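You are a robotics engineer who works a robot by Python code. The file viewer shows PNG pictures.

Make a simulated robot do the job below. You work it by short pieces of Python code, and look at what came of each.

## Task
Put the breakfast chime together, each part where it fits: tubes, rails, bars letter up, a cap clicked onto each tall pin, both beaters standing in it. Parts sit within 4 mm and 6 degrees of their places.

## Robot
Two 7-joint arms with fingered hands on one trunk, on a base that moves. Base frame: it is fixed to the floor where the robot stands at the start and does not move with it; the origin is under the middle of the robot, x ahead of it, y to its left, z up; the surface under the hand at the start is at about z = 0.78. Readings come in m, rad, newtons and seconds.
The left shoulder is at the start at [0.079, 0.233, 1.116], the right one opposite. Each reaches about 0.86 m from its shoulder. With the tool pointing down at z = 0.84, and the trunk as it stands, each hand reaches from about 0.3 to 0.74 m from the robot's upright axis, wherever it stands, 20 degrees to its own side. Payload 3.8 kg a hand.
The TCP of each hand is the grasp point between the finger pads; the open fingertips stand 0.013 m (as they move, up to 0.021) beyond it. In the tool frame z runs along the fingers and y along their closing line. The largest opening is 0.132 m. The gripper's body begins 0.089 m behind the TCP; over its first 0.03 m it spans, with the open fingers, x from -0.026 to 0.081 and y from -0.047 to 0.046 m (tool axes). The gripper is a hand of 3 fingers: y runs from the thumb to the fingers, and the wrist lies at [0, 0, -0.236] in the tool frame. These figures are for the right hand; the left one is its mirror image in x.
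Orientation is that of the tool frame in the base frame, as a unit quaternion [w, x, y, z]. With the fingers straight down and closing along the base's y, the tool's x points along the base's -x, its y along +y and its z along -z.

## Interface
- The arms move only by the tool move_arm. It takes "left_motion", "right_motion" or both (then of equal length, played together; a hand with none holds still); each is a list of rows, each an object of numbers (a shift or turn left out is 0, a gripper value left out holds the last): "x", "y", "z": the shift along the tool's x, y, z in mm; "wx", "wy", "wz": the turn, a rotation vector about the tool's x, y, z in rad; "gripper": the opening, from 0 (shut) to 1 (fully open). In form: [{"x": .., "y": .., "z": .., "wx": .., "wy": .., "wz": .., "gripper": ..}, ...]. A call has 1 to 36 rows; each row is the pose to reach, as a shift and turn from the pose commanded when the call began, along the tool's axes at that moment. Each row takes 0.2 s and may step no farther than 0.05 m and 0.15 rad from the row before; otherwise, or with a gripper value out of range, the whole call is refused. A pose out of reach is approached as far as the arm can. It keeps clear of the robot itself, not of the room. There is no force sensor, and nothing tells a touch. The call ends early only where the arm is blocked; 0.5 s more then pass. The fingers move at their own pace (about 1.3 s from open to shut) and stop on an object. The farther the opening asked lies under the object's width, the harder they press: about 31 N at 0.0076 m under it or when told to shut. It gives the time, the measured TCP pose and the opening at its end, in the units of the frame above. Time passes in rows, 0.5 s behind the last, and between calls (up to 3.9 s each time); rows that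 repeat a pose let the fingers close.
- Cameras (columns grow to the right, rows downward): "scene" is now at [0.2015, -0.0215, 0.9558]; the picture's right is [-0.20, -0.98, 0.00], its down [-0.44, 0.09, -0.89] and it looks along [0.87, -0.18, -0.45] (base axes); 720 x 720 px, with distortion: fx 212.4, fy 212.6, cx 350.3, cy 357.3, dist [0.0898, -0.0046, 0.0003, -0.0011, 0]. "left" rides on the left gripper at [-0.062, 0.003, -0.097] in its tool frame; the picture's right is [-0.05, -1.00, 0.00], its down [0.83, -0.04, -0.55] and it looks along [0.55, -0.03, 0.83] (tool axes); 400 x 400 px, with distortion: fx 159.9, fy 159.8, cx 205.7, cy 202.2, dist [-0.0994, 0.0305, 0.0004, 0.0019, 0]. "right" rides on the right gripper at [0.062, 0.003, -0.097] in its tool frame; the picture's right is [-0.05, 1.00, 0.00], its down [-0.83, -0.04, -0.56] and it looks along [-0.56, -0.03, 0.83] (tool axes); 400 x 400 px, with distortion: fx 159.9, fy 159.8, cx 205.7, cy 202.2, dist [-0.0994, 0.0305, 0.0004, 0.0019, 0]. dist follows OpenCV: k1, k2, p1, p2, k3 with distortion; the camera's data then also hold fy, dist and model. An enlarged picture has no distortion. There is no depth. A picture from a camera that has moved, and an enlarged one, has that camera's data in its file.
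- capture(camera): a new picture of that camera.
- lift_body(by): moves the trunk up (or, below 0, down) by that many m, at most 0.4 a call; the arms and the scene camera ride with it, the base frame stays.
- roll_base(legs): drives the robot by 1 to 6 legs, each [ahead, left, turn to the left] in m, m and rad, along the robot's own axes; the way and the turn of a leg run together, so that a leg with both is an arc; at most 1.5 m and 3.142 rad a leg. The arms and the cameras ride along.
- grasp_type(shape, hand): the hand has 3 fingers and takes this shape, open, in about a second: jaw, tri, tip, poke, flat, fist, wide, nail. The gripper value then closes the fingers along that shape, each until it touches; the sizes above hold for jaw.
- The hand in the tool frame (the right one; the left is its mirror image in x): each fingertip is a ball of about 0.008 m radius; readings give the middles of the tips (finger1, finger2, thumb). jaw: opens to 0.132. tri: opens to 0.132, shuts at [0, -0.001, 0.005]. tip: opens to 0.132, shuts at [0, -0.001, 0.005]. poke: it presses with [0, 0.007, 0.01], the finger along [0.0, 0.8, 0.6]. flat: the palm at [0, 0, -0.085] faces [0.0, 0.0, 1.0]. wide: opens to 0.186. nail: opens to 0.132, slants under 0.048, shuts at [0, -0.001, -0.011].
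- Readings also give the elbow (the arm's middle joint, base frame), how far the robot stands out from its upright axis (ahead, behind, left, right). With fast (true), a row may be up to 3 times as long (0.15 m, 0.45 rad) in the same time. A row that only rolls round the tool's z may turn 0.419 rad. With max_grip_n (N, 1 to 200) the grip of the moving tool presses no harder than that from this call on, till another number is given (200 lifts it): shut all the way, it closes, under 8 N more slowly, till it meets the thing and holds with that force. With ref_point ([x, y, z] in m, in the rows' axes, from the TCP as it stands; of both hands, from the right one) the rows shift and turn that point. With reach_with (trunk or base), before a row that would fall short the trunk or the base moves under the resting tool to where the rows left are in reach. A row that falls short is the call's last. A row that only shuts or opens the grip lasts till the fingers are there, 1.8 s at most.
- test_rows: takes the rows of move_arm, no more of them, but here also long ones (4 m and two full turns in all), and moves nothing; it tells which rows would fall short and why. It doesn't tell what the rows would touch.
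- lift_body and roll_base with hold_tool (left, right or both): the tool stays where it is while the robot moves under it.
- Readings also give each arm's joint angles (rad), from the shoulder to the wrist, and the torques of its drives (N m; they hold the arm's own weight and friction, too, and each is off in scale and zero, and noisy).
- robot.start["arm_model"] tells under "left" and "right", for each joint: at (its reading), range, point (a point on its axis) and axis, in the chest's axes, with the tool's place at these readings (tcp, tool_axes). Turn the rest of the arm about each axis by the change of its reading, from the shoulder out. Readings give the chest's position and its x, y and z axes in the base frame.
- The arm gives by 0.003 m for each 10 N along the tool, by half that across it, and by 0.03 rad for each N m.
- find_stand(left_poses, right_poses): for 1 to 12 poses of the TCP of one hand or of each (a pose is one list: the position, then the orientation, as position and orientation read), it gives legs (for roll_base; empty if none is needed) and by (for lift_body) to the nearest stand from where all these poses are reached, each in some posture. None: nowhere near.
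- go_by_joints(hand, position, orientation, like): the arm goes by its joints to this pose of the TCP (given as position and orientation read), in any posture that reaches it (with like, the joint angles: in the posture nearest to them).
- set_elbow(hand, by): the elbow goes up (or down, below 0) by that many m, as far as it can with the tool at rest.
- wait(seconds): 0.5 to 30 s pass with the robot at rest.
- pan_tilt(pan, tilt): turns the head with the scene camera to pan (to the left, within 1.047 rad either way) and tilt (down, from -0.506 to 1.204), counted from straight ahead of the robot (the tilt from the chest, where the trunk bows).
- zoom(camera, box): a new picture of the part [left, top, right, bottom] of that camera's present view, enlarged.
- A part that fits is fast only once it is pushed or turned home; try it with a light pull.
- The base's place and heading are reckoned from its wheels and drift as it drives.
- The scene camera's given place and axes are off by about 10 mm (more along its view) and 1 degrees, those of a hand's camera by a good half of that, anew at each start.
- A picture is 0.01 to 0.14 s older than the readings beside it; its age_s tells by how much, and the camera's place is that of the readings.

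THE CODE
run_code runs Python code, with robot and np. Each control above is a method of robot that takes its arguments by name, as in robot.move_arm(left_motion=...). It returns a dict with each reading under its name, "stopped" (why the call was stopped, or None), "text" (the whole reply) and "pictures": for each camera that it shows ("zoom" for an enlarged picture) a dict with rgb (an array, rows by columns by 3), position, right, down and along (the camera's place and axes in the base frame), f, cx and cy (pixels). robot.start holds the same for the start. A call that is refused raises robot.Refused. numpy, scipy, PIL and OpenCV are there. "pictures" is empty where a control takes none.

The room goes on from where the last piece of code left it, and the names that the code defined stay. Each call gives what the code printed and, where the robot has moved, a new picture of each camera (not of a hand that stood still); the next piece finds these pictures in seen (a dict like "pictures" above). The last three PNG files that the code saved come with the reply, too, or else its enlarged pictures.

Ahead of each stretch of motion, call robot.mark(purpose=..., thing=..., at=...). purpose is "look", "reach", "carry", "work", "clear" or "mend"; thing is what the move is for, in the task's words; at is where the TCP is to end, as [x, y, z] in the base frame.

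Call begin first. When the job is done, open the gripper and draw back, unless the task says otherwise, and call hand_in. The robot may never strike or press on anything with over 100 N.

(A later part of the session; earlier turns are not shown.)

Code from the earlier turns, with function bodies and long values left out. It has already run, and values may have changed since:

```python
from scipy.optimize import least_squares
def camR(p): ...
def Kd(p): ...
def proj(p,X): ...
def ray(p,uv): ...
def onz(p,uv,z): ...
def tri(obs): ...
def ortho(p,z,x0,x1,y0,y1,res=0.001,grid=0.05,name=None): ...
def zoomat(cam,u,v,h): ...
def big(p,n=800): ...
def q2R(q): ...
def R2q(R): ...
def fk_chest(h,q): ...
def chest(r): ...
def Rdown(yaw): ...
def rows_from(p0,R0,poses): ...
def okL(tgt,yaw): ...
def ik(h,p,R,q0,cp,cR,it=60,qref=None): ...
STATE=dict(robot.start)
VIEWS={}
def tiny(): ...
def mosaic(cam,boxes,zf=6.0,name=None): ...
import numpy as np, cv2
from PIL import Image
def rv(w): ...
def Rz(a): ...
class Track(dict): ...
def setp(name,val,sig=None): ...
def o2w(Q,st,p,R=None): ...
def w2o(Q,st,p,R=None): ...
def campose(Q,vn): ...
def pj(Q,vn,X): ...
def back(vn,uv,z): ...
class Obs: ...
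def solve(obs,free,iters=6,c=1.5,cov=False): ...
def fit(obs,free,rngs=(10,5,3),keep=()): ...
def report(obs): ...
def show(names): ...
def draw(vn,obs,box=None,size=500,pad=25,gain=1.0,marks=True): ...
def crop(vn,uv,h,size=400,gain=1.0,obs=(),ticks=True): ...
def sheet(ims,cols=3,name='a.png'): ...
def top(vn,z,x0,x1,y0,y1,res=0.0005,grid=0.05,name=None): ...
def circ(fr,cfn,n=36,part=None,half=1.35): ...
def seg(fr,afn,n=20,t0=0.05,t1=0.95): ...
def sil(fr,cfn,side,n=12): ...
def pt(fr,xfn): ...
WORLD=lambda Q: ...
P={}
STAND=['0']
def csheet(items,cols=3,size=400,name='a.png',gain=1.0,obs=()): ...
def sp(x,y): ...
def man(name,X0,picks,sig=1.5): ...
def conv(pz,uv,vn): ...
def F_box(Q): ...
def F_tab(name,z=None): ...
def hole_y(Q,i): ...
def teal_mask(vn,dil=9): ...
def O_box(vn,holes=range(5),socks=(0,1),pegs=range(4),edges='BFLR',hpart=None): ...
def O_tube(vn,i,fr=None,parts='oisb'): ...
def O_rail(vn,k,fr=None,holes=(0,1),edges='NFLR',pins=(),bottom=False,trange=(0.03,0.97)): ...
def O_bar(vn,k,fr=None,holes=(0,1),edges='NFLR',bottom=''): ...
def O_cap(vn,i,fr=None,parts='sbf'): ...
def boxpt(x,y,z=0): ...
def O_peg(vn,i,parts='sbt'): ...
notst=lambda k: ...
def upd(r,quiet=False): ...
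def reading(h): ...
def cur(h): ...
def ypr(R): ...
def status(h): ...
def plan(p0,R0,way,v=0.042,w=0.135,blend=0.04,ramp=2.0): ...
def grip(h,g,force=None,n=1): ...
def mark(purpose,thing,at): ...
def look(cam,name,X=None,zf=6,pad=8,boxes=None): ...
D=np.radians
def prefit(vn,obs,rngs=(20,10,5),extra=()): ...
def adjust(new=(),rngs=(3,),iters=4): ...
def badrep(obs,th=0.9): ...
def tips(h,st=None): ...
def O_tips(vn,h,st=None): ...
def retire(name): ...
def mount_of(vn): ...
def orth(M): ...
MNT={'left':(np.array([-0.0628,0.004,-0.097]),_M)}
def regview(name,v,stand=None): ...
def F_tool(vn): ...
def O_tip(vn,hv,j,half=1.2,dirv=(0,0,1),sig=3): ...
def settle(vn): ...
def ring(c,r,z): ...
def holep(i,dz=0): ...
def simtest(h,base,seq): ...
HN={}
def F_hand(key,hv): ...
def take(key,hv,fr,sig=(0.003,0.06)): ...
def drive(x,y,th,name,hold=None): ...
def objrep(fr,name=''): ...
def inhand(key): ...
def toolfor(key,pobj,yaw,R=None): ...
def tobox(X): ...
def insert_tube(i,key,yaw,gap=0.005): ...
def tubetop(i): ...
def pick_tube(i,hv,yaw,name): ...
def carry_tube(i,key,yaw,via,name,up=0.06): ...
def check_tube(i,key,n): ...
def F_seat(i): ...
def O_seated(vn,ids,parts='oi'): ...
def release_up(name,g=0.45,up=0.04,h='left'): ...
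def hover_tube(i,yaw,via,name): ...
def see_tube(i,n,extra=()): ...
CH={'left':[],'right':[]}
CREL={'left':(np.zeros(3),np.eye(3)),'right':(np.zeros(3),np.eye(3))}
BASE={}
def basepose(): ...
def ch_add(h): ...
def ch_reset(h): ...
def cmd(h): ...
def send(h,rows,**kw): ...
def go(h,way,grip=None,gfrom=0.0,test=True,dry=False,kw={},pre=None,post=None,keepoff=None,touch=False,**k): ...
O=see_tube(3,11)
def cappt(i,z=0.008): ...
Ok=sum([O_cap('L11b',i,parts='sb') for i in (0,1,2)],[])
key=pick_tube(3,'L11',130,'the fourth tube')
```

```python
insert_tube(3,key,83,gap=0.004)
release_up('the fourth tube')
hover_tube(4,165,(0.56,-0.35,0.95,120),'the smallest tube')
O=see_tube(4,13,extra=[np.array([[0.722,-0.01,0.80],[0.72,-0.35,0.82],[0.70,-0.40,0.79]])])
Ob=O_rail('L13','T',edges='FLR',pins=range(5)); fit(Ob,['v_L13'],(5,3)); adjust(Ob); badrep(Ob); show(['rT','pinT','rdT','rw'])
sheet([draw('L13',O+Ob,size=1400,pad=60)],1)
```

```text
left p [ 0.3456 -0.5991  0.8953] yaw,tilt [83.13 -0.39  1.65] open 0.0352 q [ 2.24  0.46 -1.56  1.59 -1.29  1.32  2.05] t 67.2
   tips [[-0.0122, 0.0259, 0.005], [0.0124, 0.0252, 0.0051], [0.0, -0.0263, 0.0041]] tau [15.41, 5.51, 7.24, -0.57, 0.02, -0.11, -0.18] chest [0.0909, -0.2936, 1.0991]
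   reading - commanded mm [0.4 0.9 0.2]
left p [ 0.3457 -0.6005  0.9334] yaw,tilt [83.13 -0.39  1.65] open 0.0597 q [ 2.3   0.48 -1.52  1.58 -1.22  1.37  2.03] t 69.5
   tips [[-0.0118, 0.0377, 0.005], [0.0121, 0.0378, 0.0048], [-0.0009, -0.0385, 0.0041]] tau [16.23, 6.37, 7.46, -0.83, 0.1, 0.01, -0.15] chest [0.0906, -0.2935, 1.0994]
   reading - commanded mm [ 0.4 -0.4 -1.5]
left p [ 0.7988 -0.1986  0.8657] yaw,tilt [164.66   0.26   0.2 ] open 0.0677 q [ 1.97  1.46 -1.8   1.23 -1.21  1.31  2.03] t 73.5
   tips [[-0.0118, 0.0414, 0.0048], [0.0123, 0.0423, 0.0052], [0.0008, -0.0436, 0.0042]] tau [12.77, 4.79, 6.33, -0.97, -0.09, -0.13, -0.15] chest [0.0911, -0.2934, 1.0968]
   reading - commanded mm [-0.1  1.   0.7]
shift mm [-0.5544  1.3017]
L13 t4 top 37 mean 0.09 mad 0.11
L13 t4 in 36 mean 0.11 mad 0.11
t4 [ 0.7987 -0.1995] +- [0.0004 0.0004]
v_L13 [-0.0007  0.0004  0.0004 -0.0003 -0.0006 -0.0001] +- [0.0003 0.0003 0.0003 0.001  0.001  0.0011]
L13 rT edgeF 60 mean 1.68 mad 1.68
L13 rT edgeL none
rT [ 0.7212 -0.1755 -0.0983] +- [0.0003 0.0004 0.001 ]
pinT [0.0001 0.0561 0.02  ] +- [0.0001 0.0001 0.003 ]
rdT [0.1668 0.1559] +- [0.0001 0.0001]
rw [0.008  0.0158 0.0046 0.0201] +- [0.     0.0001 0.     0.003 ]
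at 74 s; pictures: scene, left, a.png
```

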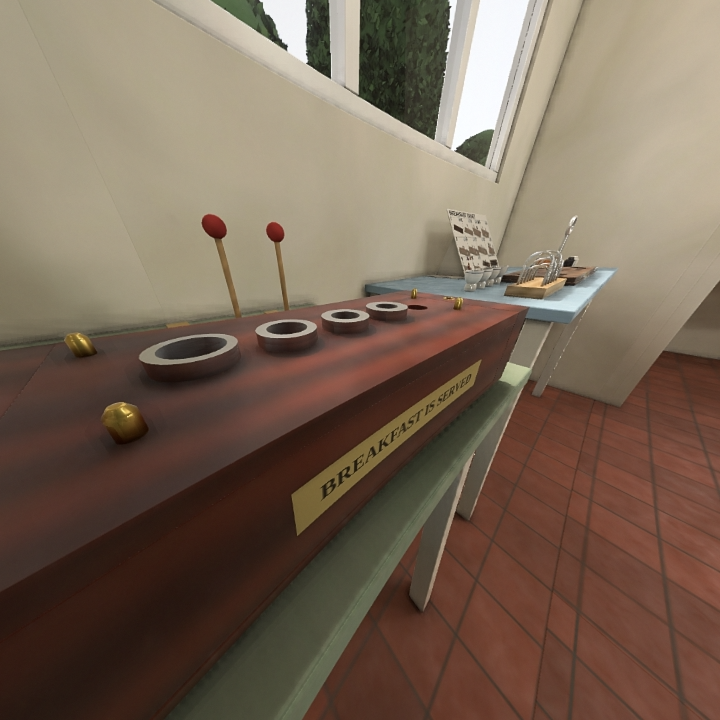

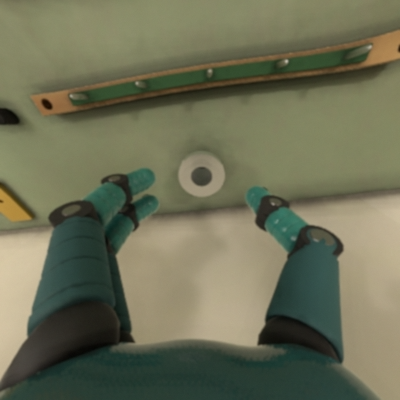

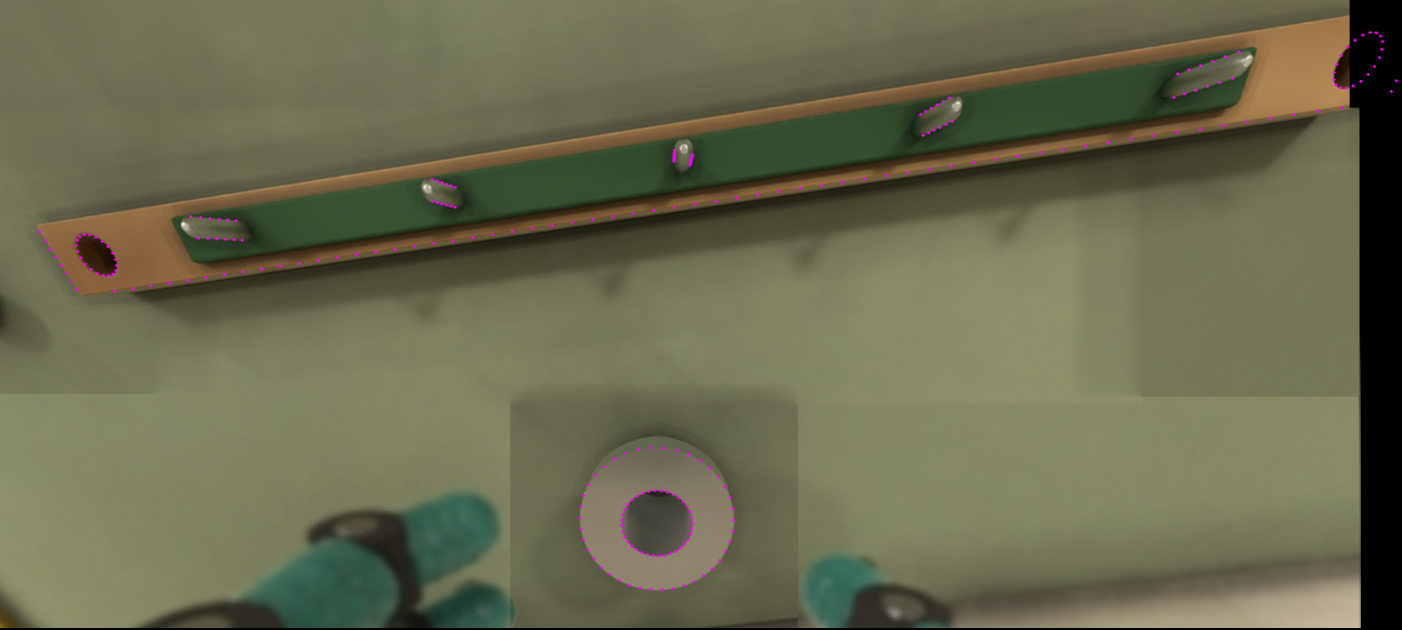

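```python
key=pick_tube(4,'L13',165,'the smallest tube'); P[key][:]=[0.0,0.0003,P[key][2],0.015,0,0]
carry_tube(4,key,70,(0.48,-0.37,110),'the smallest tube',up=0.07)
check_tube(4,key,14)
```

```text
left p [ 0.7995 -0.1999  0.8328] yaw,tilt [165.13  -0.03  -0.23] open 0.0677 q [ 1.91  1.45 -1.81  1.24 -1.21  1.23  2.04] t 74.8
   tips [[-0.0118, 0.0414, 0.0048], [0.0123, 0.0423, 0.0052], [0.0008, -0.0436, 0.0042]] tau [12.44, 5.18, 6.21, -0.91, -0.06, -0.11, -0.16] chest [0.0911, -0.2934, 1.0968]
   reading - commanded mm [ 0.7 -0.4  1.2]
left p [ 0.7995 -0.1999  0.8328] yaw,tilt [165.13  -0.03  -0.23] open 0.0351 q [ 1.91  1.45 -1.81  1.24 -1.21  1.23  2.04] t 76.8
   tips [[-0.0123, 0.0265, 0.0056], [0.012, 0.0249, 0.0044], [0.0004, -0.0249, 0.0038]] tau [12.56, 4.8, 6.39, -1.27, -0.02, -0.05, -0.18] chest [0.0911, -0.2933, 1.0968]
left p [ 0.3381 -0.6535  0.9405] yaw,tilt [70.16  0.07  0.89] open 0.0345 q [ 2.31  0.3  -1.5   1.28 -1.22  1.46  1.7 ] t 81.6
   tips [[-0.012, 0.0249, 0.0047], [0.012, 0.0249, 0.0044], [0.0004, -0.0249, 0.0038]] tau [15.68, 7.1, 6.82, -0.78, -0.02, -0.13, -0.14] chest [0.0904, -0.2935, 1.0986]
   reading - commanded mm [-0.7  1.   0. ]
v_L14 [-0.0003 -0.0002 -0.0003  0.0004 -0.0001 -0.0002] +- [0.0003 0.0003 0.0002 0.001  0.0011 0.001 ]
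v_S14 [-0.0001  0.0001 -0.0001 -0.0002  0.0003  0.0003] +- [0.0004 0.0003 0.0004 0.0011 0.0012 0.0011]
h_t4 [ 0.0004 -0.0001  0.05    0.0321  0.0096 -0.0138] +- [0.0003 0.0003 0.0004 0.0043 0.0037 0.0466]
 at [ 0.3374 -0.6538  0.8905] tilt deg [-0.69  0.76] yaw -94.22
off mm [-0.5638  0.6694 10.0177]
at 82 s; pictures: scene, left, a.png
```

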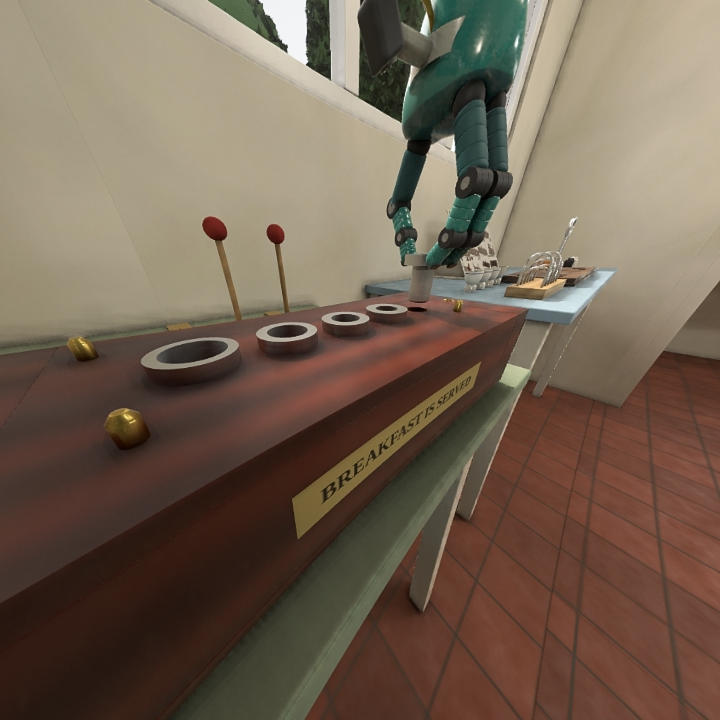

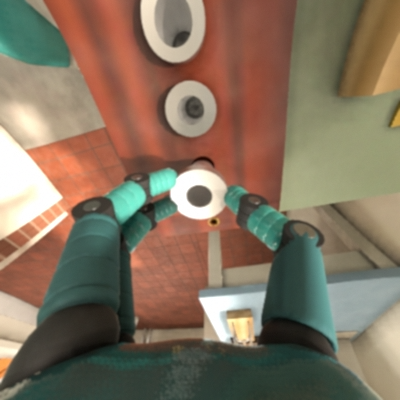

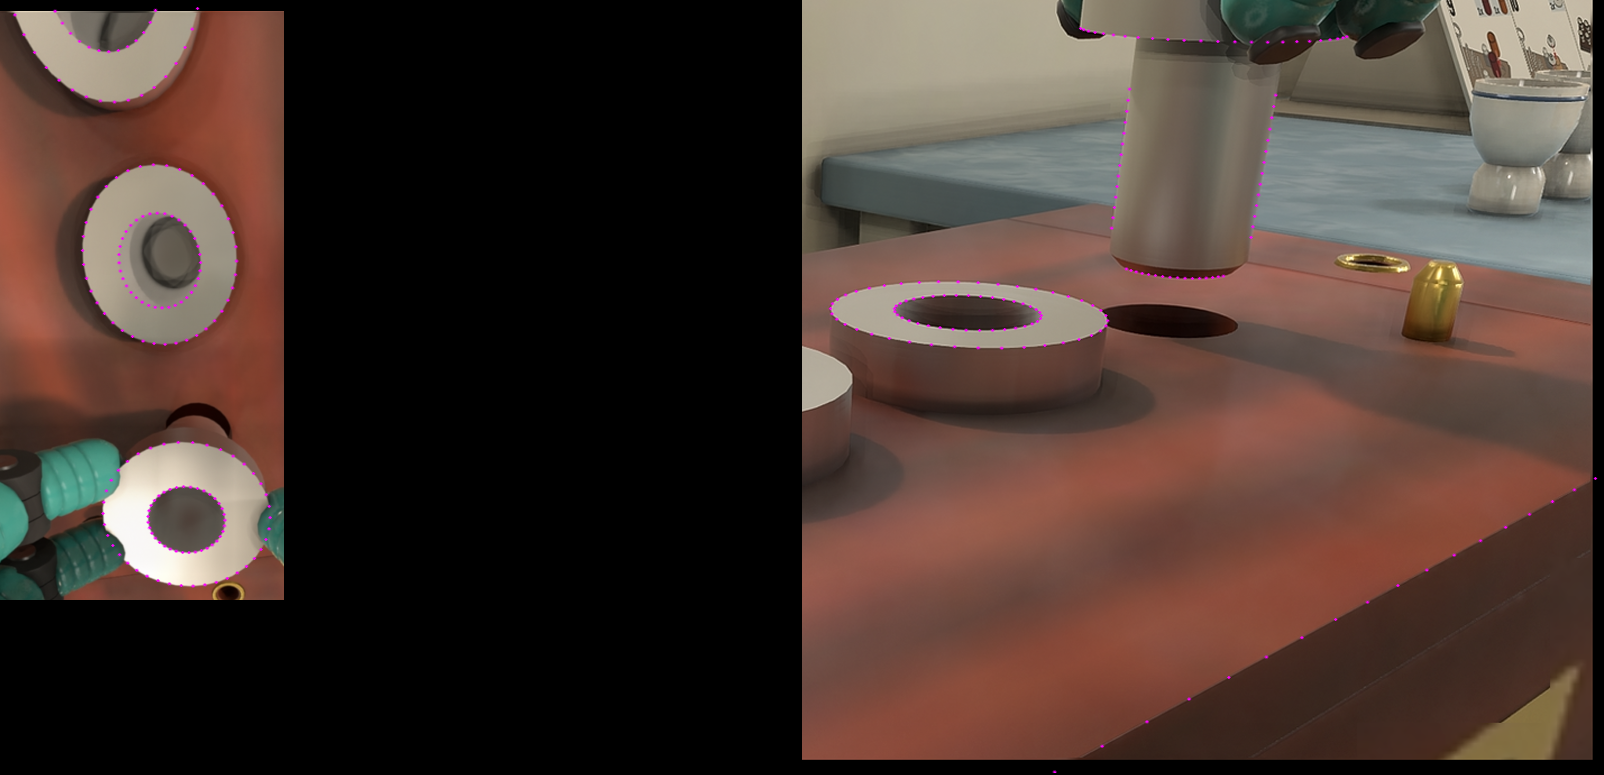

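```python
insert_tube(4,key,70,gap=0.004)
release_up('the smallest tube',g=0.42)
def rawtool(h,uv,xp):
    b=VIEWS['L0' if h=='left' else 'R0']['raw']; mp,mR=MNT[h]; c=P['c_'+h]; R=mR@rv(c[3:]); p=mp+mR@c[:3]
    d=ray(dict(b,right=R[:,0],down=R[:,1],along=R[:,2]),uv)[0]; return (p+d*(xp-p[0])/d[0]).round(4)
for nm,a in [('0.132',[(89,180),(65,211),(305,203),(317,235)]),('0.068',[(117,178),(72,210),(273,201),(320,235)]),('0.035',[(135,178),(91,206),(254,200),(303,229)])]:
    print(nm,'f DIP',rawtool('left',a[0],-0.0225),'f PIP',rawtool('left',a[1],-0.024),'th DIP',rawtool('left',a[2],-0.0105),'th PIP',rawtool('left',a[3],-0.012))
```

```text
left p [ 0.3396 -0.6555  0.8953] yaw,tilt [69.84  0.67  1.44] open 0.0347 q [ 2.24  0.27 -1.54  1.27 -1.26  1.4   1.69] t 83.5
   tips [[-0.012, 0.0249, 0.0047], [0.012, 0.0249, 0.0044], [-0.0005, -0.0253, 0.0033]] tau [16.33, 6.53, 6.83, -0.75, -0.21, -0.26, -0.14] chest [0.0904, -0.2935, 1.0986]
   reading - commanded mm [-0.4  0.3 -0.1]
left p [ 0.3406 -0.6562  0.9372] yaw,tilt [69.84  0.57  1.38] open 0.0546 q [ 2.29  0.29 -1.49  1.25 -1.22  1.46  1.67] t 85.7
   tips [[-0.0117, 0.0357, 0.0055], [0.0111, 0.0363, 0.0066], [0.0, -0.0365, 0.0035]] tau [16.27, 6.64, 6.68, -1.17, 0.07, 0.0, -0.22] chest [0.0904, -0.2935, 1.0986]
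   reading - commanded mm [ 0.5 -0.3  1.6]
0.132 f DIP [-0.0225  0.0637 -0.0223] f PIP [-0.024   0.0543 -0.0528] th DIP [-0.0105 -0.0666 -0.0184] th PIP [-0.012  -0.0558 -0.0487]
0.068 f DIP [-0.0225  0.0489 -0.0187] f PIP [-0.024   0.0519 -0.052 ] th DIP [-0.0105 -0.0453 -0.0177] th PIP [-0.012  -0.0574 -0.0487]
0.035 f DIP [-0.0225  0.0384 -0.018 ] f PIP [-0.024   0.0457 -0.0487] th DIP [-0.0105 -0.0331 -0.0175] th PIP [-0.012  -0.0507 -0.0447]
at 86 s; pictures: scene, left
```

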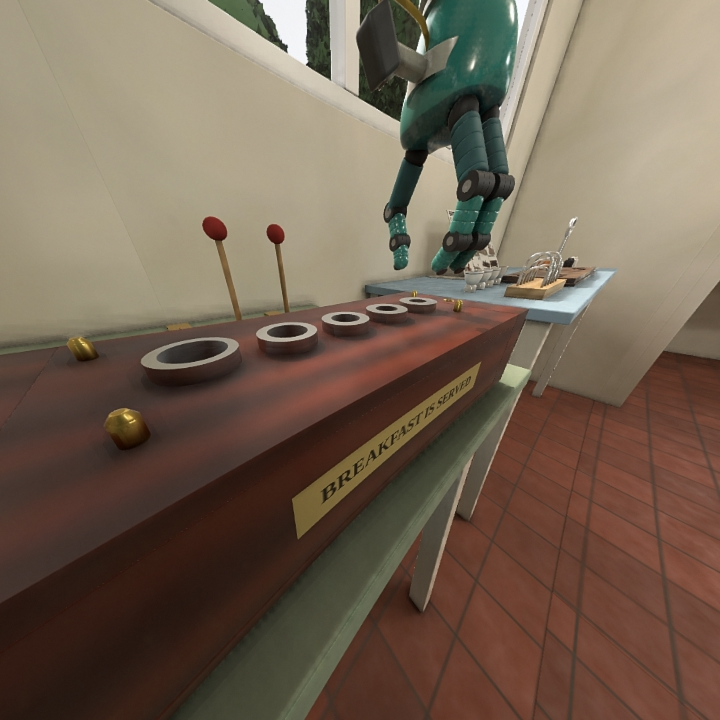

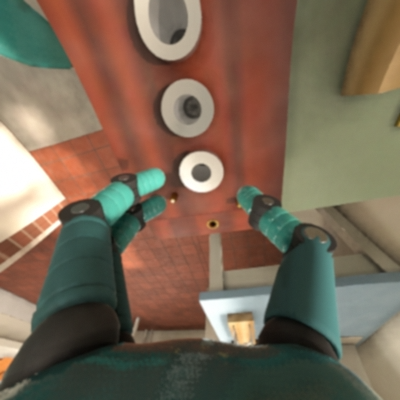

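```python
def railpt(k,y=0.0,z=0.0,x=0.0): p,R=F_tab('r'+k)(P); return p+R@np.array([x,y,z])
gp=railpt('S',0.028,0.016); yaw=90+np.degrees(P['rS'][2])
mark('reach','the short-pin rail',gp)
go('left',[((0.42,-0.42,0.945),Rdown(D(78))),(gp+[-0.015,-0.04,0.11],Rdown(D(yaw))),(gp+[0,0,0.045],Rdown(D(yaw)),0.025)],grip=0.36,blend=0.08)
look('left','L15',[np.array([railpt('S',y,0.016,x) for y in(-0.15,0.15) for x in(-0.01,0.01)])],zf=5)
O=O_rail('L15','S',edges='NFL',pins=(0,1,2,3)); prefit('L15',O,(12,6,3)); adjust(O); badrep(O); show(['rS','v_L15','rdS','pinS','rw'])
sheet([draw('L15',O,size=900,pad=80)],1)
```

```text
left p [ 0.5387 -0.1628  0.8407] yaw,tilt [84.68  0.    0.  ] open 0.0471 q [ 1.9   1.98 -1.75  2.41 -1.57  1.19  1.33] t 89.5
   tips [[-0.0118, 0.0322, 0.0049], [0.012, 0.0313, 0.0047], [0.0002, -0.0334, 0.0037]] tau [4.51, 2.47, 5.87, 0.89, -0.1, 0.0, -0.15] chest [0.0905, -0.2937, 1.0979]
   reading - commanded mm [ 0.5  0.6 -0.9]
L15 rS edgeL none
rS [ 0.5355 -0.1913 -0.092 ] +- [0.0003 0.0003 0.0008]
v_L15 [ 0.0001 -0.     -0.0003 -0.0004  0.0001  0.0002] +- [0.0002 0.0003 0.0002 0.0009 0.0009 0.0008]
rdS [0.1489 0.1379] +- [0.0001 0.0001]
pinS [-0.0001  0.056   0.0088] +- [0.0001 0.0001 0.003 ]
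rw [0.008  0.0158 0.0046 0.0197] +- [0.     0.0001 0.     0.0029]
at 90 s; pictures: scene, left, a.png
```

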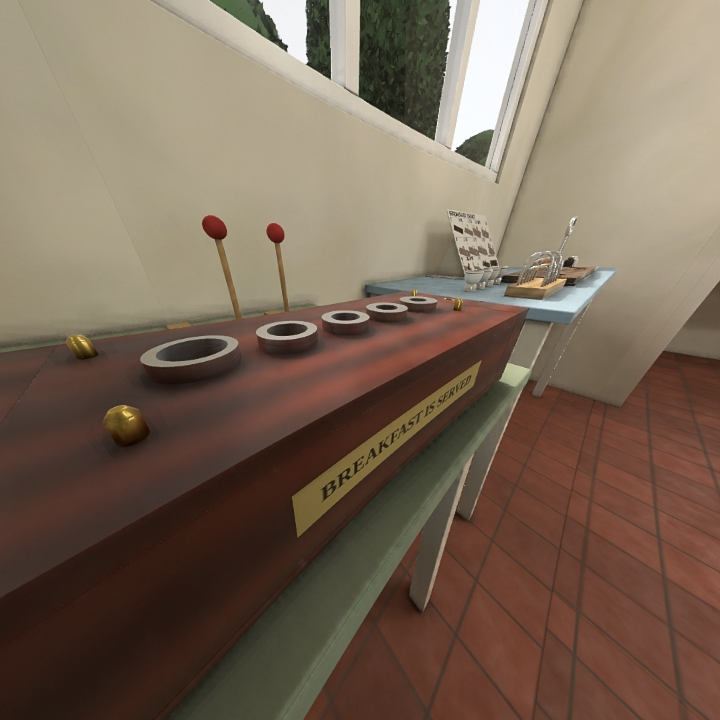

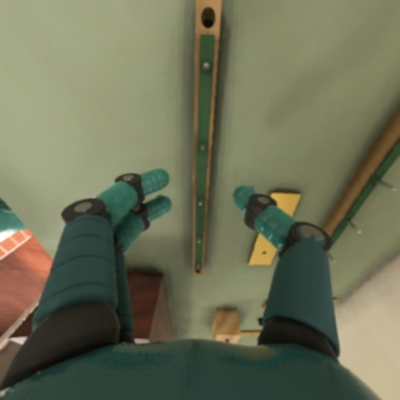

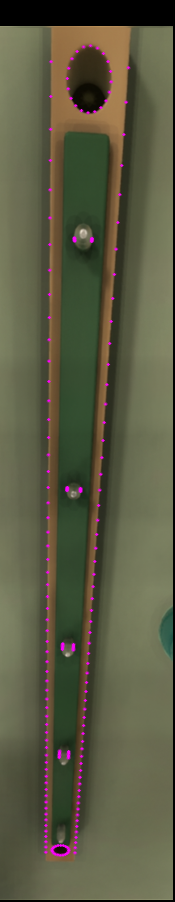

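```python
def F_railseat(k):
    a,b=(2,3) if k=='S' else (0,1)
    def f(Q):
        p,R=F_box(Q); A=np.r_[Q['pegs'][2*a:2*a+2],0]; B=np.r_[Q['pegs'][2*b:2*b+2],0]; d=A-B
        return p+R@(A+B)/2,R@Rz(np.arctan2(-d[0],d[1]))
    return f
def toolfor6(key,po,Ro):
    d,Ri=inhand(key); R=Ro@Ri.T; return np.array(po)-R@d,R
def hold(key,fr,h='left',sig=(0.003,0.04)):
    p,R=reading(h); po,Ro=fr(P); HN[key]=R.T@Ro; setp(key,np.r_[R.T@(po-p),0,0,0],[sig[0]]*3+[sig[1]]*3)
settle('L15'); yaw=90+np.degrees(P['rS'][2]); R=Rdown(D(yaw)); gp=railpt('S',0.028,0.0165)+R[:,1]*0.0005
go('left',[(gp+[0,0,0.02],R,0.02),(gp,R,0.012)],blend=0.008)
grip('left',0.0,force=25)
hold('h_rS',F_tab('rS'))
po,Ro=F_railseat('S')(P); p1,R1=toolfor6('h_rS',po+[0,0,0.024],Ro); p,R=cur('left')
mark('carry','the short-pin rail',p1-[0,0,0.024])
go('left',[(p+[0,0,0.05],R,0.025),(p+[-0.02,-0.04,0.15],R),(p1+[0,0,0.028],R1),(p1,R1,0.018)],blend=0.05)
look('left','L16',boxes=[(150,0,330,270)],zf=5)
look('scene','S16',boxes=[(0,300,200,460),(180,270,480,400)],zf=5); teal_mask('S16',5)
FH=F_hand('h_rS','L16')
OL=O_seated('L16',[0,1],'oi'); OS=O_peg('S16',2,'sb')+O_peg('S16',3,'sb')+O_box('S16',holes=(),socks=(),pegs=(),edges='F')
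OH=O_rail('L16','S',FH,holes=(1,),edges='NF',pins=(0,1,2,3))+O_rail('S16','S',FH,holes=(0,),edges='NL',bottom=True)
sheet([draw('L16',OL+OH,size=800,pad=60),draw('S16',OS+OH,size=1300)],2)
```

```text
left p [ 0.5377 -0.164   0.7969] yaw,tilt [84.68  0.    0.  ] open 0.0471 q [ 1.8   1.91 -1.81  2.39 -1.7   1.07  1.4 ] t 90.8
   tips [[-0.0118, 0.0322, 0.0049], [0.012, 0.0313, 0.0047], [0.0002, -0.0334, 0.0037]] tau [5.01, 4.3, 5.65, 1.41, -0.06, -0.08, -0.16] chest [0.0905, -0.2937, 1.0979]
   reading - commanded mm [ 0.5 -0.1 -0.6]
left p [ 0.5377 -0.1639  0.797 ] yaw,tilt [84.68  0.    0.  ] open 0.0122 q [ 1.8   1.91 -1.81  2.39 -1.7   1.07  1.4 ] t 92.9
   tips [[-0.0121, 0.0157, 0.005], [0.0126, 0.0158, 0.0043], [-0.0006, -0.0114, 0.0037]] tau [4.9, 3.74, 5.57, 1.2, 0.0, -0.03, -0.19] chest [0.0905, -0.2937, 1.0979]
left p [ 0.3095 -0.5093  0.9202] yaw,tilt [85.74 -0.16  0.17] open 0.0119 q [ 2.34  0.62 -1.54  2.   -1.26  1.28  2.36] t 96.9
   tips [[-0.0115, 0.0153, 0.0057], [0.0121, 0.0156, 0.0048], [-0.0006, -0.0114, 0.0037]] tau [13.55, 5.46, 7.04, -0.73, -0.03, -0.07, -0.22] chest [0.0905, -0.2937, 1.0978]
   reading - commanded mm [-0.6  1.3 -0.5]
at 97 s; pictures: scene, left
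```

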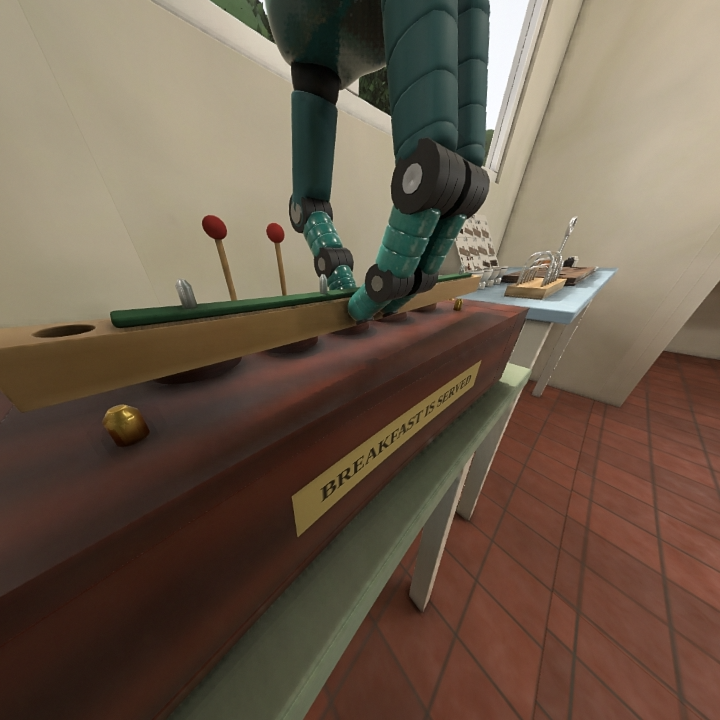

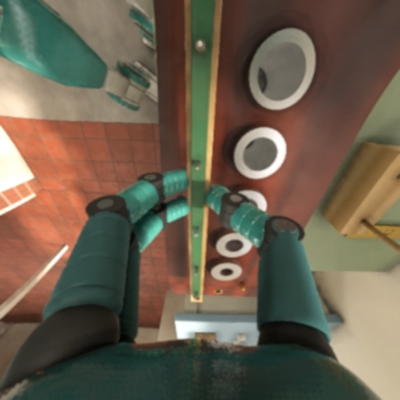

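```python
def row(ims,name='a.png',maxw=1700):
    h=max(i.shape[0] for i in ims); out=np.hstack([np.pad(i,((0,h-i.shape[0]),(0,3),(0,0))) for i in ims])
    if out.shape[1]>maxw: out=cv2.resize(out,None,fx=maxw/out.shape[1],fy=maxw/out.shape[1],interpolation=cv2.INTER_AREA)
    Image.fromarray(out).save(name)
OL=O_seated('L16',[0,1,3,4],'oi')
prefit('L16',OL,(10,5,3)); prefit('S16',OS,(14,7,3)); solve(OL+OS,['v_L16','v_S16'],iters=3)
row([draw('L16',OL+OH,size=800,pad=60),draw('S16',OS+OH,size=1300)])
```

```text
at 97 s; pictures: a.png
```

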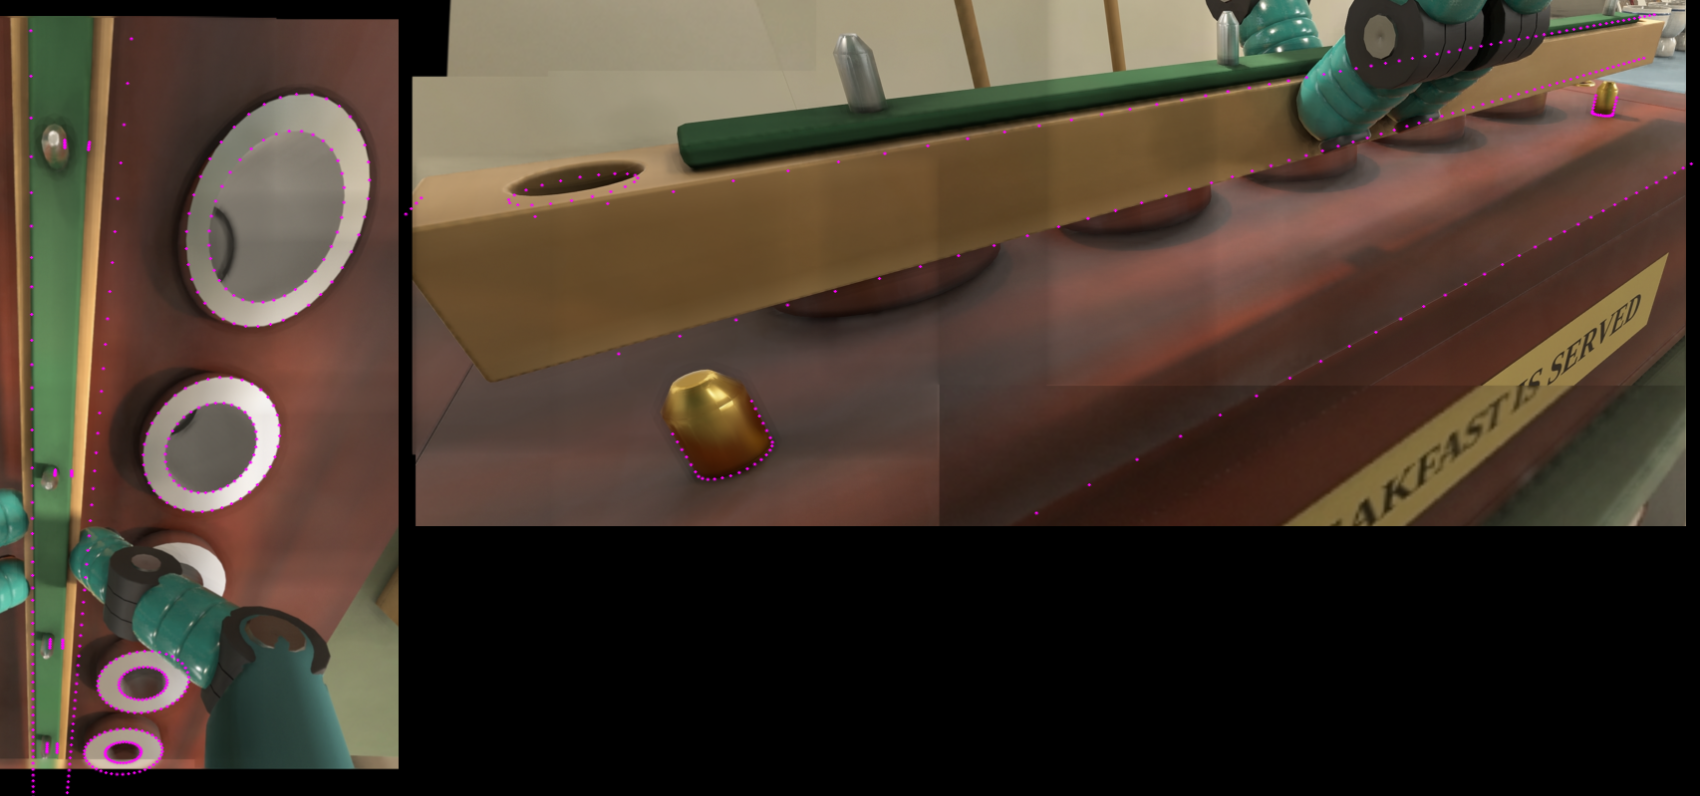

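```python
P['h_rS'][1]+=0.0033
def O_railend(vn,k,fr,sy,sx):
    return [Obs(vn,seg(fr,lambda Q:[(sx*Q['rw'][0],sy*Q['rd'+k][0],0),(sx*Q['rw'][0],sy*Q['rd'+k][0],Q['rw'][1])],10,0.1,0.8),tag='r%s end'%k)]
OH=O_rail('L16','S',FH,holes=(),edges='NF',pins=(0,1,2,3),trange=(0.1,0.85))+O_rail('S16','S',FH,holes=(0,),edges='',bottom=True,pins=(0,1))+O_railend('S16','S',FH,1,-1)+O_railend('S16','S',FH,-1,-1)
fit(OH,['h_rS'],(14,8,4,3)); report(OH); show(['h_rS'])
def railoff(FH,k):
    p,R=FH(P); po,Ro=F_railseat(k)(P); e=[(p+R@[0,sg*P['rd'+k][1],0]-(po+Ro@[0,sg*P['rd'+k][1],0]))*1000 for sg in(1,-1)]
    print('ends off mm',e[0].round(2),e[1].round(2),'roll deg',np.degrees((Ro.T@R)[0,2]).round(2))
railoff(FH,'S')
row([draw('L16',OL+OH,size=800,pad=60),draw('S16',OS+OH,size=1300)])
```

```text
L16 rS edgeN 45 mean 0.42 mad 0.42
L16 rS edgeF 48 mean 0.02 mad 0.27
L16 rS pin0 6 mean -0.51 mad 0.51
L16 rS pin0 6 mean 0.18 mad 0.18
L16 rS pin1 6 mean -0.33 mad 0.95
L16 rS pin1 6 mean -1.30 mad 1.30
L16 rS pin2 6 mean 0.15 mad 0.15
L16 rS pin2 6 mean 0.03 mad 0.04
L16 rS pin3 6 mean 0.52 mad 0.52
L16 rS pin3 6 mean 0.65 mad 0.65
S16 rS hole0 9 mean -1.98 mad 1.98
S16 rS bottom 28 mean 0.04 mad 1.83
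S16 rS pin0 none
S16 rS pin0 1 mean 0.64 mad 0.64
S16 rS pin1 6 mean 0.03 mad 0.05
S16 rS pin1 6 mean -0.81 mad 0.81
S16 rS end none
S16 rS end 10 mean -0.77 mad 0.77
h_rS [ 0.0281  0.0012  0.017   0.0523 -0.0076 -0.0059] +- [0.     0.0001 0.0001 0.0036 0.0005 0.0003]
ends off mm [-3.25  0.25 23.45] [-2.81  0.22 21.62] roll deg -2.75
at 97 s; pictures: a.png
```

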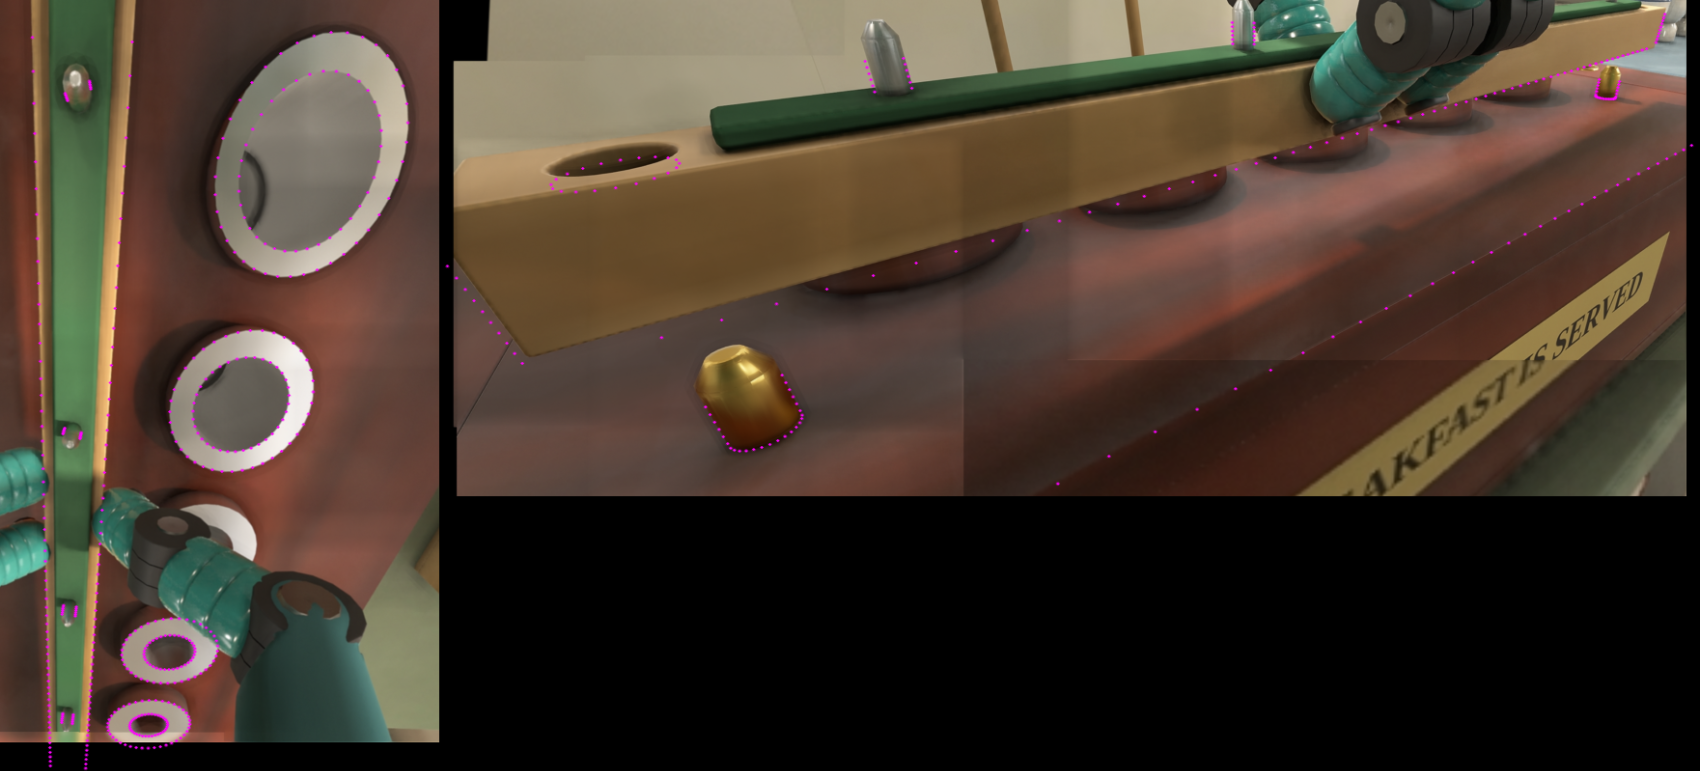

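```python
OHs=[o for o in OH if o.vn=='S16']; OHl=[o for o in OH if o.vn=='L16']
P['h_rS'][2]-=0.001; P['h_rS'][4]-=0.005
for rg in (40,25,12,6,3):
    for o in OHs: o.measure(rg)
    for o in OHl: o.measure(min(rg,6))
    solve(OH,['h_rS'],iters=5,c=max(1,rg/3))
fit(OH+OL+OS,['h_rS','v_L16','v_S16'],(4,3)); badrep(OH+OL+OS); show(['h_rS','v_L16','v_S16']); railoff(FH,'S')
row([draw('L16',OL+OH,size=700,pad=60),draw('S16',OS+OH,size=1300)])
```

```text
S16 rS pin0 6 mean -1.00 mad 1.00
L16 t4 in 32 mean -1.12 mad 1.12
S16 peg3 base 14 mean -0.85 mad 0.95
h_rS [ 0.0283  0.001   0.0163  0.0679 -0.0152 -0.0043] +- [0.     0.0001 0.0001 0.0031 0.0007 0.0003]
v_L16 [-0.0003  0.0005  0.0006  0.0006 -0.0003 -0.0004] +- [0.0001 0.0001 0.0001 0.0005 0.0008 0.0006]
v_S16 [ 0.0002 -0.0001 -0.0004 -0.001  -0.0002 -0.001 ] +- [0.0001 0.0002 0.0001 0.001  0.0005 0.0007]
ends off mm [-2.83 -0.07 25.26] [-2.62 -0.06 21.3 ] roll deg -3.63
at 97 s; pictures: a.png
```

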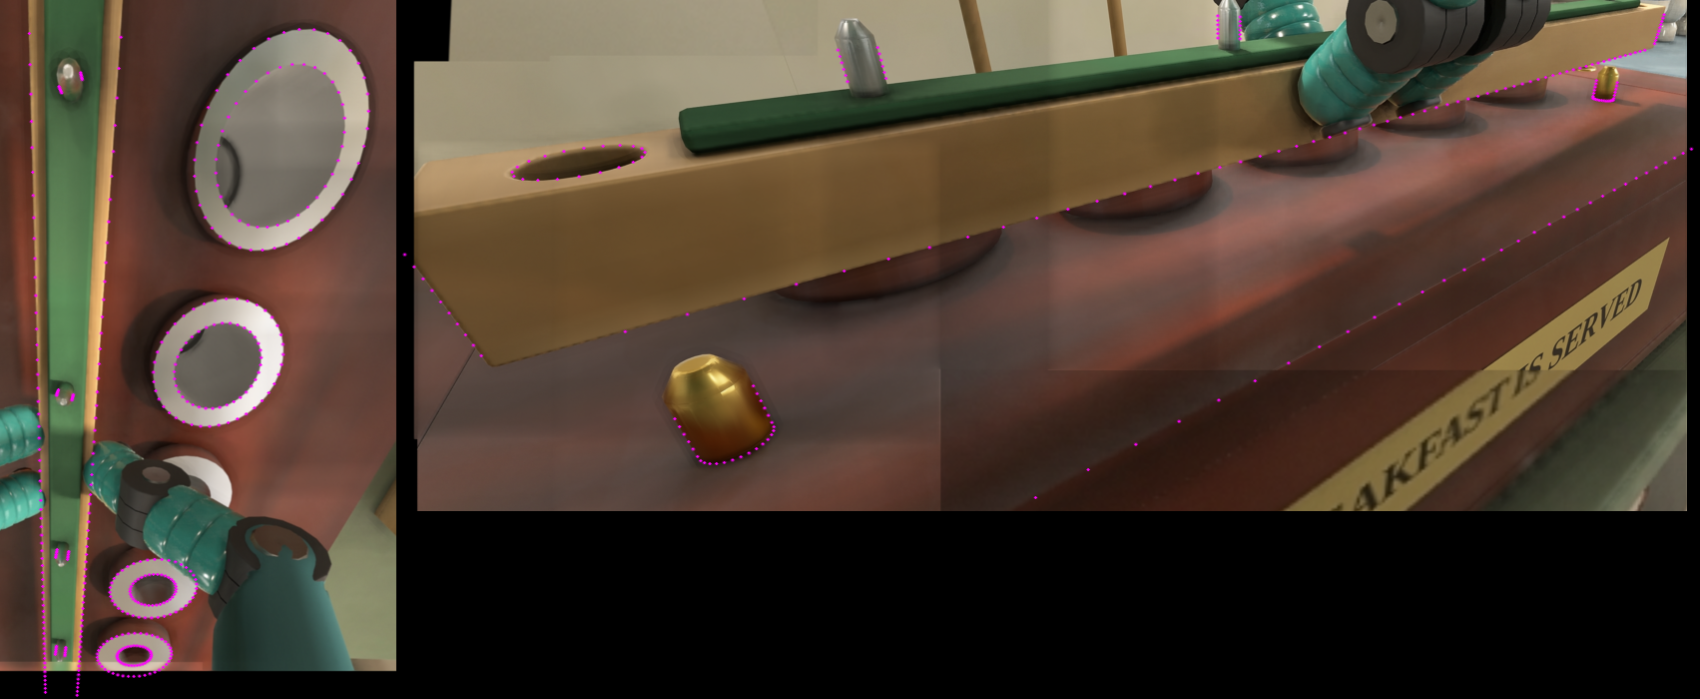

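```python
adjust(OL+OS+OH); settle('L16')
po,Ro=F_railseat('S')(P); p1,R1=toolfor6('h_rS',po+[0,0,0.0145],Ro)
go('left',[(p1,R1,0.005)],w=0.03)
look('left','L17',boxes=[(170,20,330,250)],zf=5)
look('scene','S17',boxes=[(0,330,200,460),(180,270,480,400)],zf=5); teal_mask('S17',5)
FH=F_hand('h_rS','L17')
OL=O_seated('L17',[0,1],'oi'); OS=O_peg('S17',2,'sb')+O_peg('S17',3,'sb')+O_box('S17',holes=(),socks=(),pegs=(),edges='F')
OH=O_rail('L17','S',FH,holes=(),edges='NF',pins=(0,1,2,3),trange=(0.1,0.85))+O_rail('S17','S',FH,holes=(0,),edges='',bottom=True,pins=(0,1))+O_railend('S17','S',FH,1,-1)+O_railend('S17','S',FH,-1,-1)
prefit('L17',OL,(10,5,3)); prefit('S17',OS,(14,7,3)); solve(OL+OS,['v_L17','v_S17'],iters=3)
fit(OH+OL+OS,['v_L17','v_S17'],(14,7,3)); badrep(OH+OL+OS); show(['v_L17','v_S17']); railoff(FH,'S')
row([draw('S17',OS+OH,size=1200)])
```

```text
left p [ 0.3134 -0.5103  0.9105] yaw,tilt [85.65 -0.44  3.34] open 0.0118 q [ 2.29  0.65 -1.54  2.   -1.27  1.25  2.31] t 97.9
   tips [[-0.0115, 0.0153, 0.0057], [0.0121, 0.0156, 0.0048], [-0.0006, -0.0114, 0.0037]] tau [13.83, 4.96, 7.4, -0.91, 0.12, -0.17, -0.22] chest [0.0904, -0.2937, 1.0978]
   reading - commanded mm [-0.2 -0.  -0.8]
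L17 rS pin0 6 mean 0.90 mad 0.90
L17 rS pin1 6 mean -1.04 mad 1.04
L17 rS pin3 none
L17 rS pin3 none
v_L17 [ 0.0002  0.0001 -0.0005 -0.0009  0.0007 -0.0007] +- [0.0001 0.0001 0.0001 0.0005 0.0007 0.0005]
v_S17 [ 0.0001 -0.     -0.0003 -0.0008 -0.0001 -0.0004] +- [0.0001 0.0001 0.0001 0.001  0.0005 0.0007]
ends off mm [ 0.94 -0.43 15.49] [ 1.06 -0.43 14.58] roll deg -0.11
at 98 s; pictures: scene, left, a.png
```

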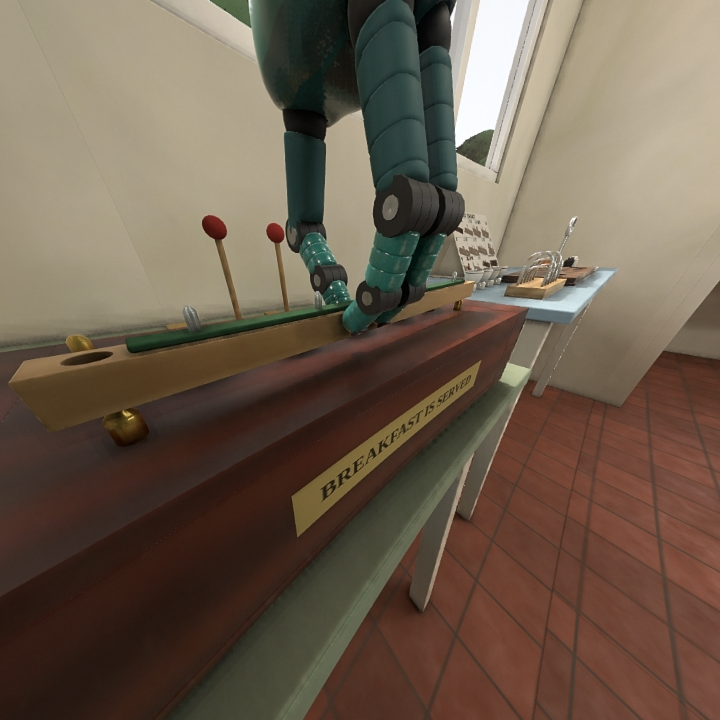

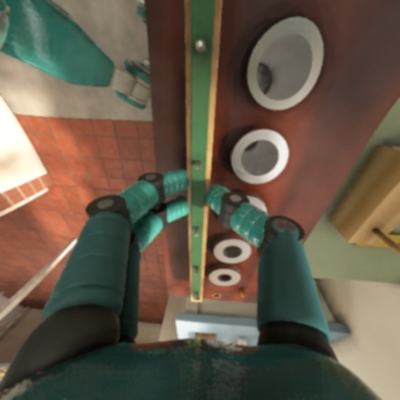

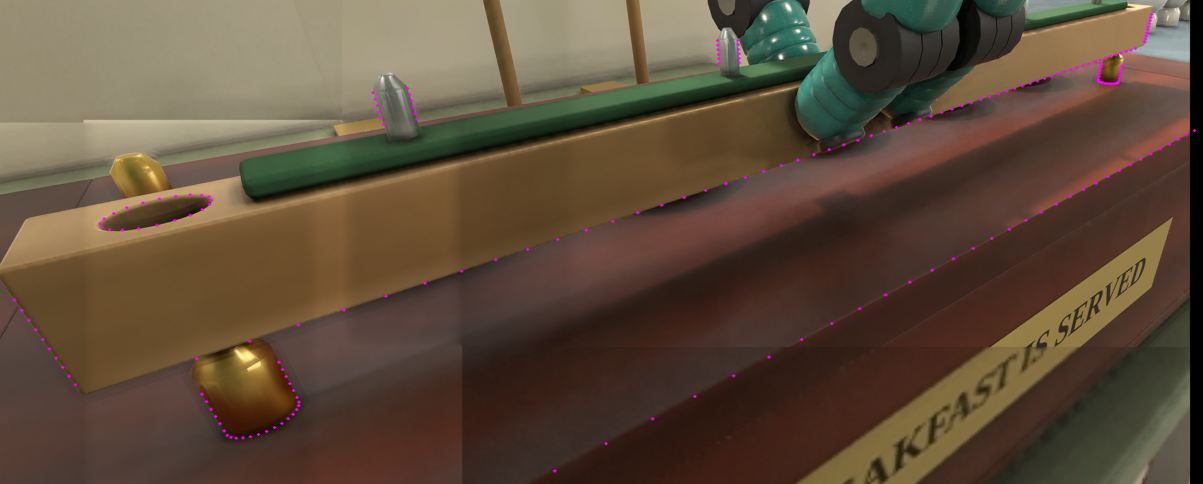

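```python
settle('L17')
po,Ro=F_railseat('S')(P); p1,R1=toolfor6('h_rS',po+[0,0,0.012],Ro); p2,_=toolfor6('h_rS',po+[0,0,0.0],Ro)
go('left',[(p1,R1,0.003),(p2,R1,0.004)],blend=0.001,touch=True)
look('scene','S18',boxes=[(0,330,200,470),(180,270,480,400)],zf=4)
OS=O_rail('S18','S',F_railseat('S'),holes=(0,),edges='',bottom=True,pins=(0,1))+O_railend('S18','S',F_railseat('S'),1,-1)+O_railend('S18','S',F_railseat('S'),-1,-1)
Ob=O_box('S18',holes=(),socks=(),pegs=(),edges='F')+O_peg('S18',0,'s'); prefit('S18',Ob,(10,5,3))
row([draw('S18',OS+Ob,size=1200)])
```

```text
left p [ 0.3124 -0.511   0.8967] yaw,tilt [85.65 -0.59  3.51] open 0.0118 q [ 2.27  0.64 -1.56  2.01 -1.3   1.23  2.33] t 99.2
   tips [[-0.0115, 0.0153, 0.0057], [0.0121, 0.0156, 0.0048], [-0.0006, -0.0114, 0.0037]] tau [13.74, 4.66, 6.68, -0.19, 0.02, -0.1, -0.18] chest [0.0905, -0.2937, 1.0978]
   reading - commanded mm [-0.3 -1.2  0.5]
at 99 s; pictures: scene, left, a.png
```

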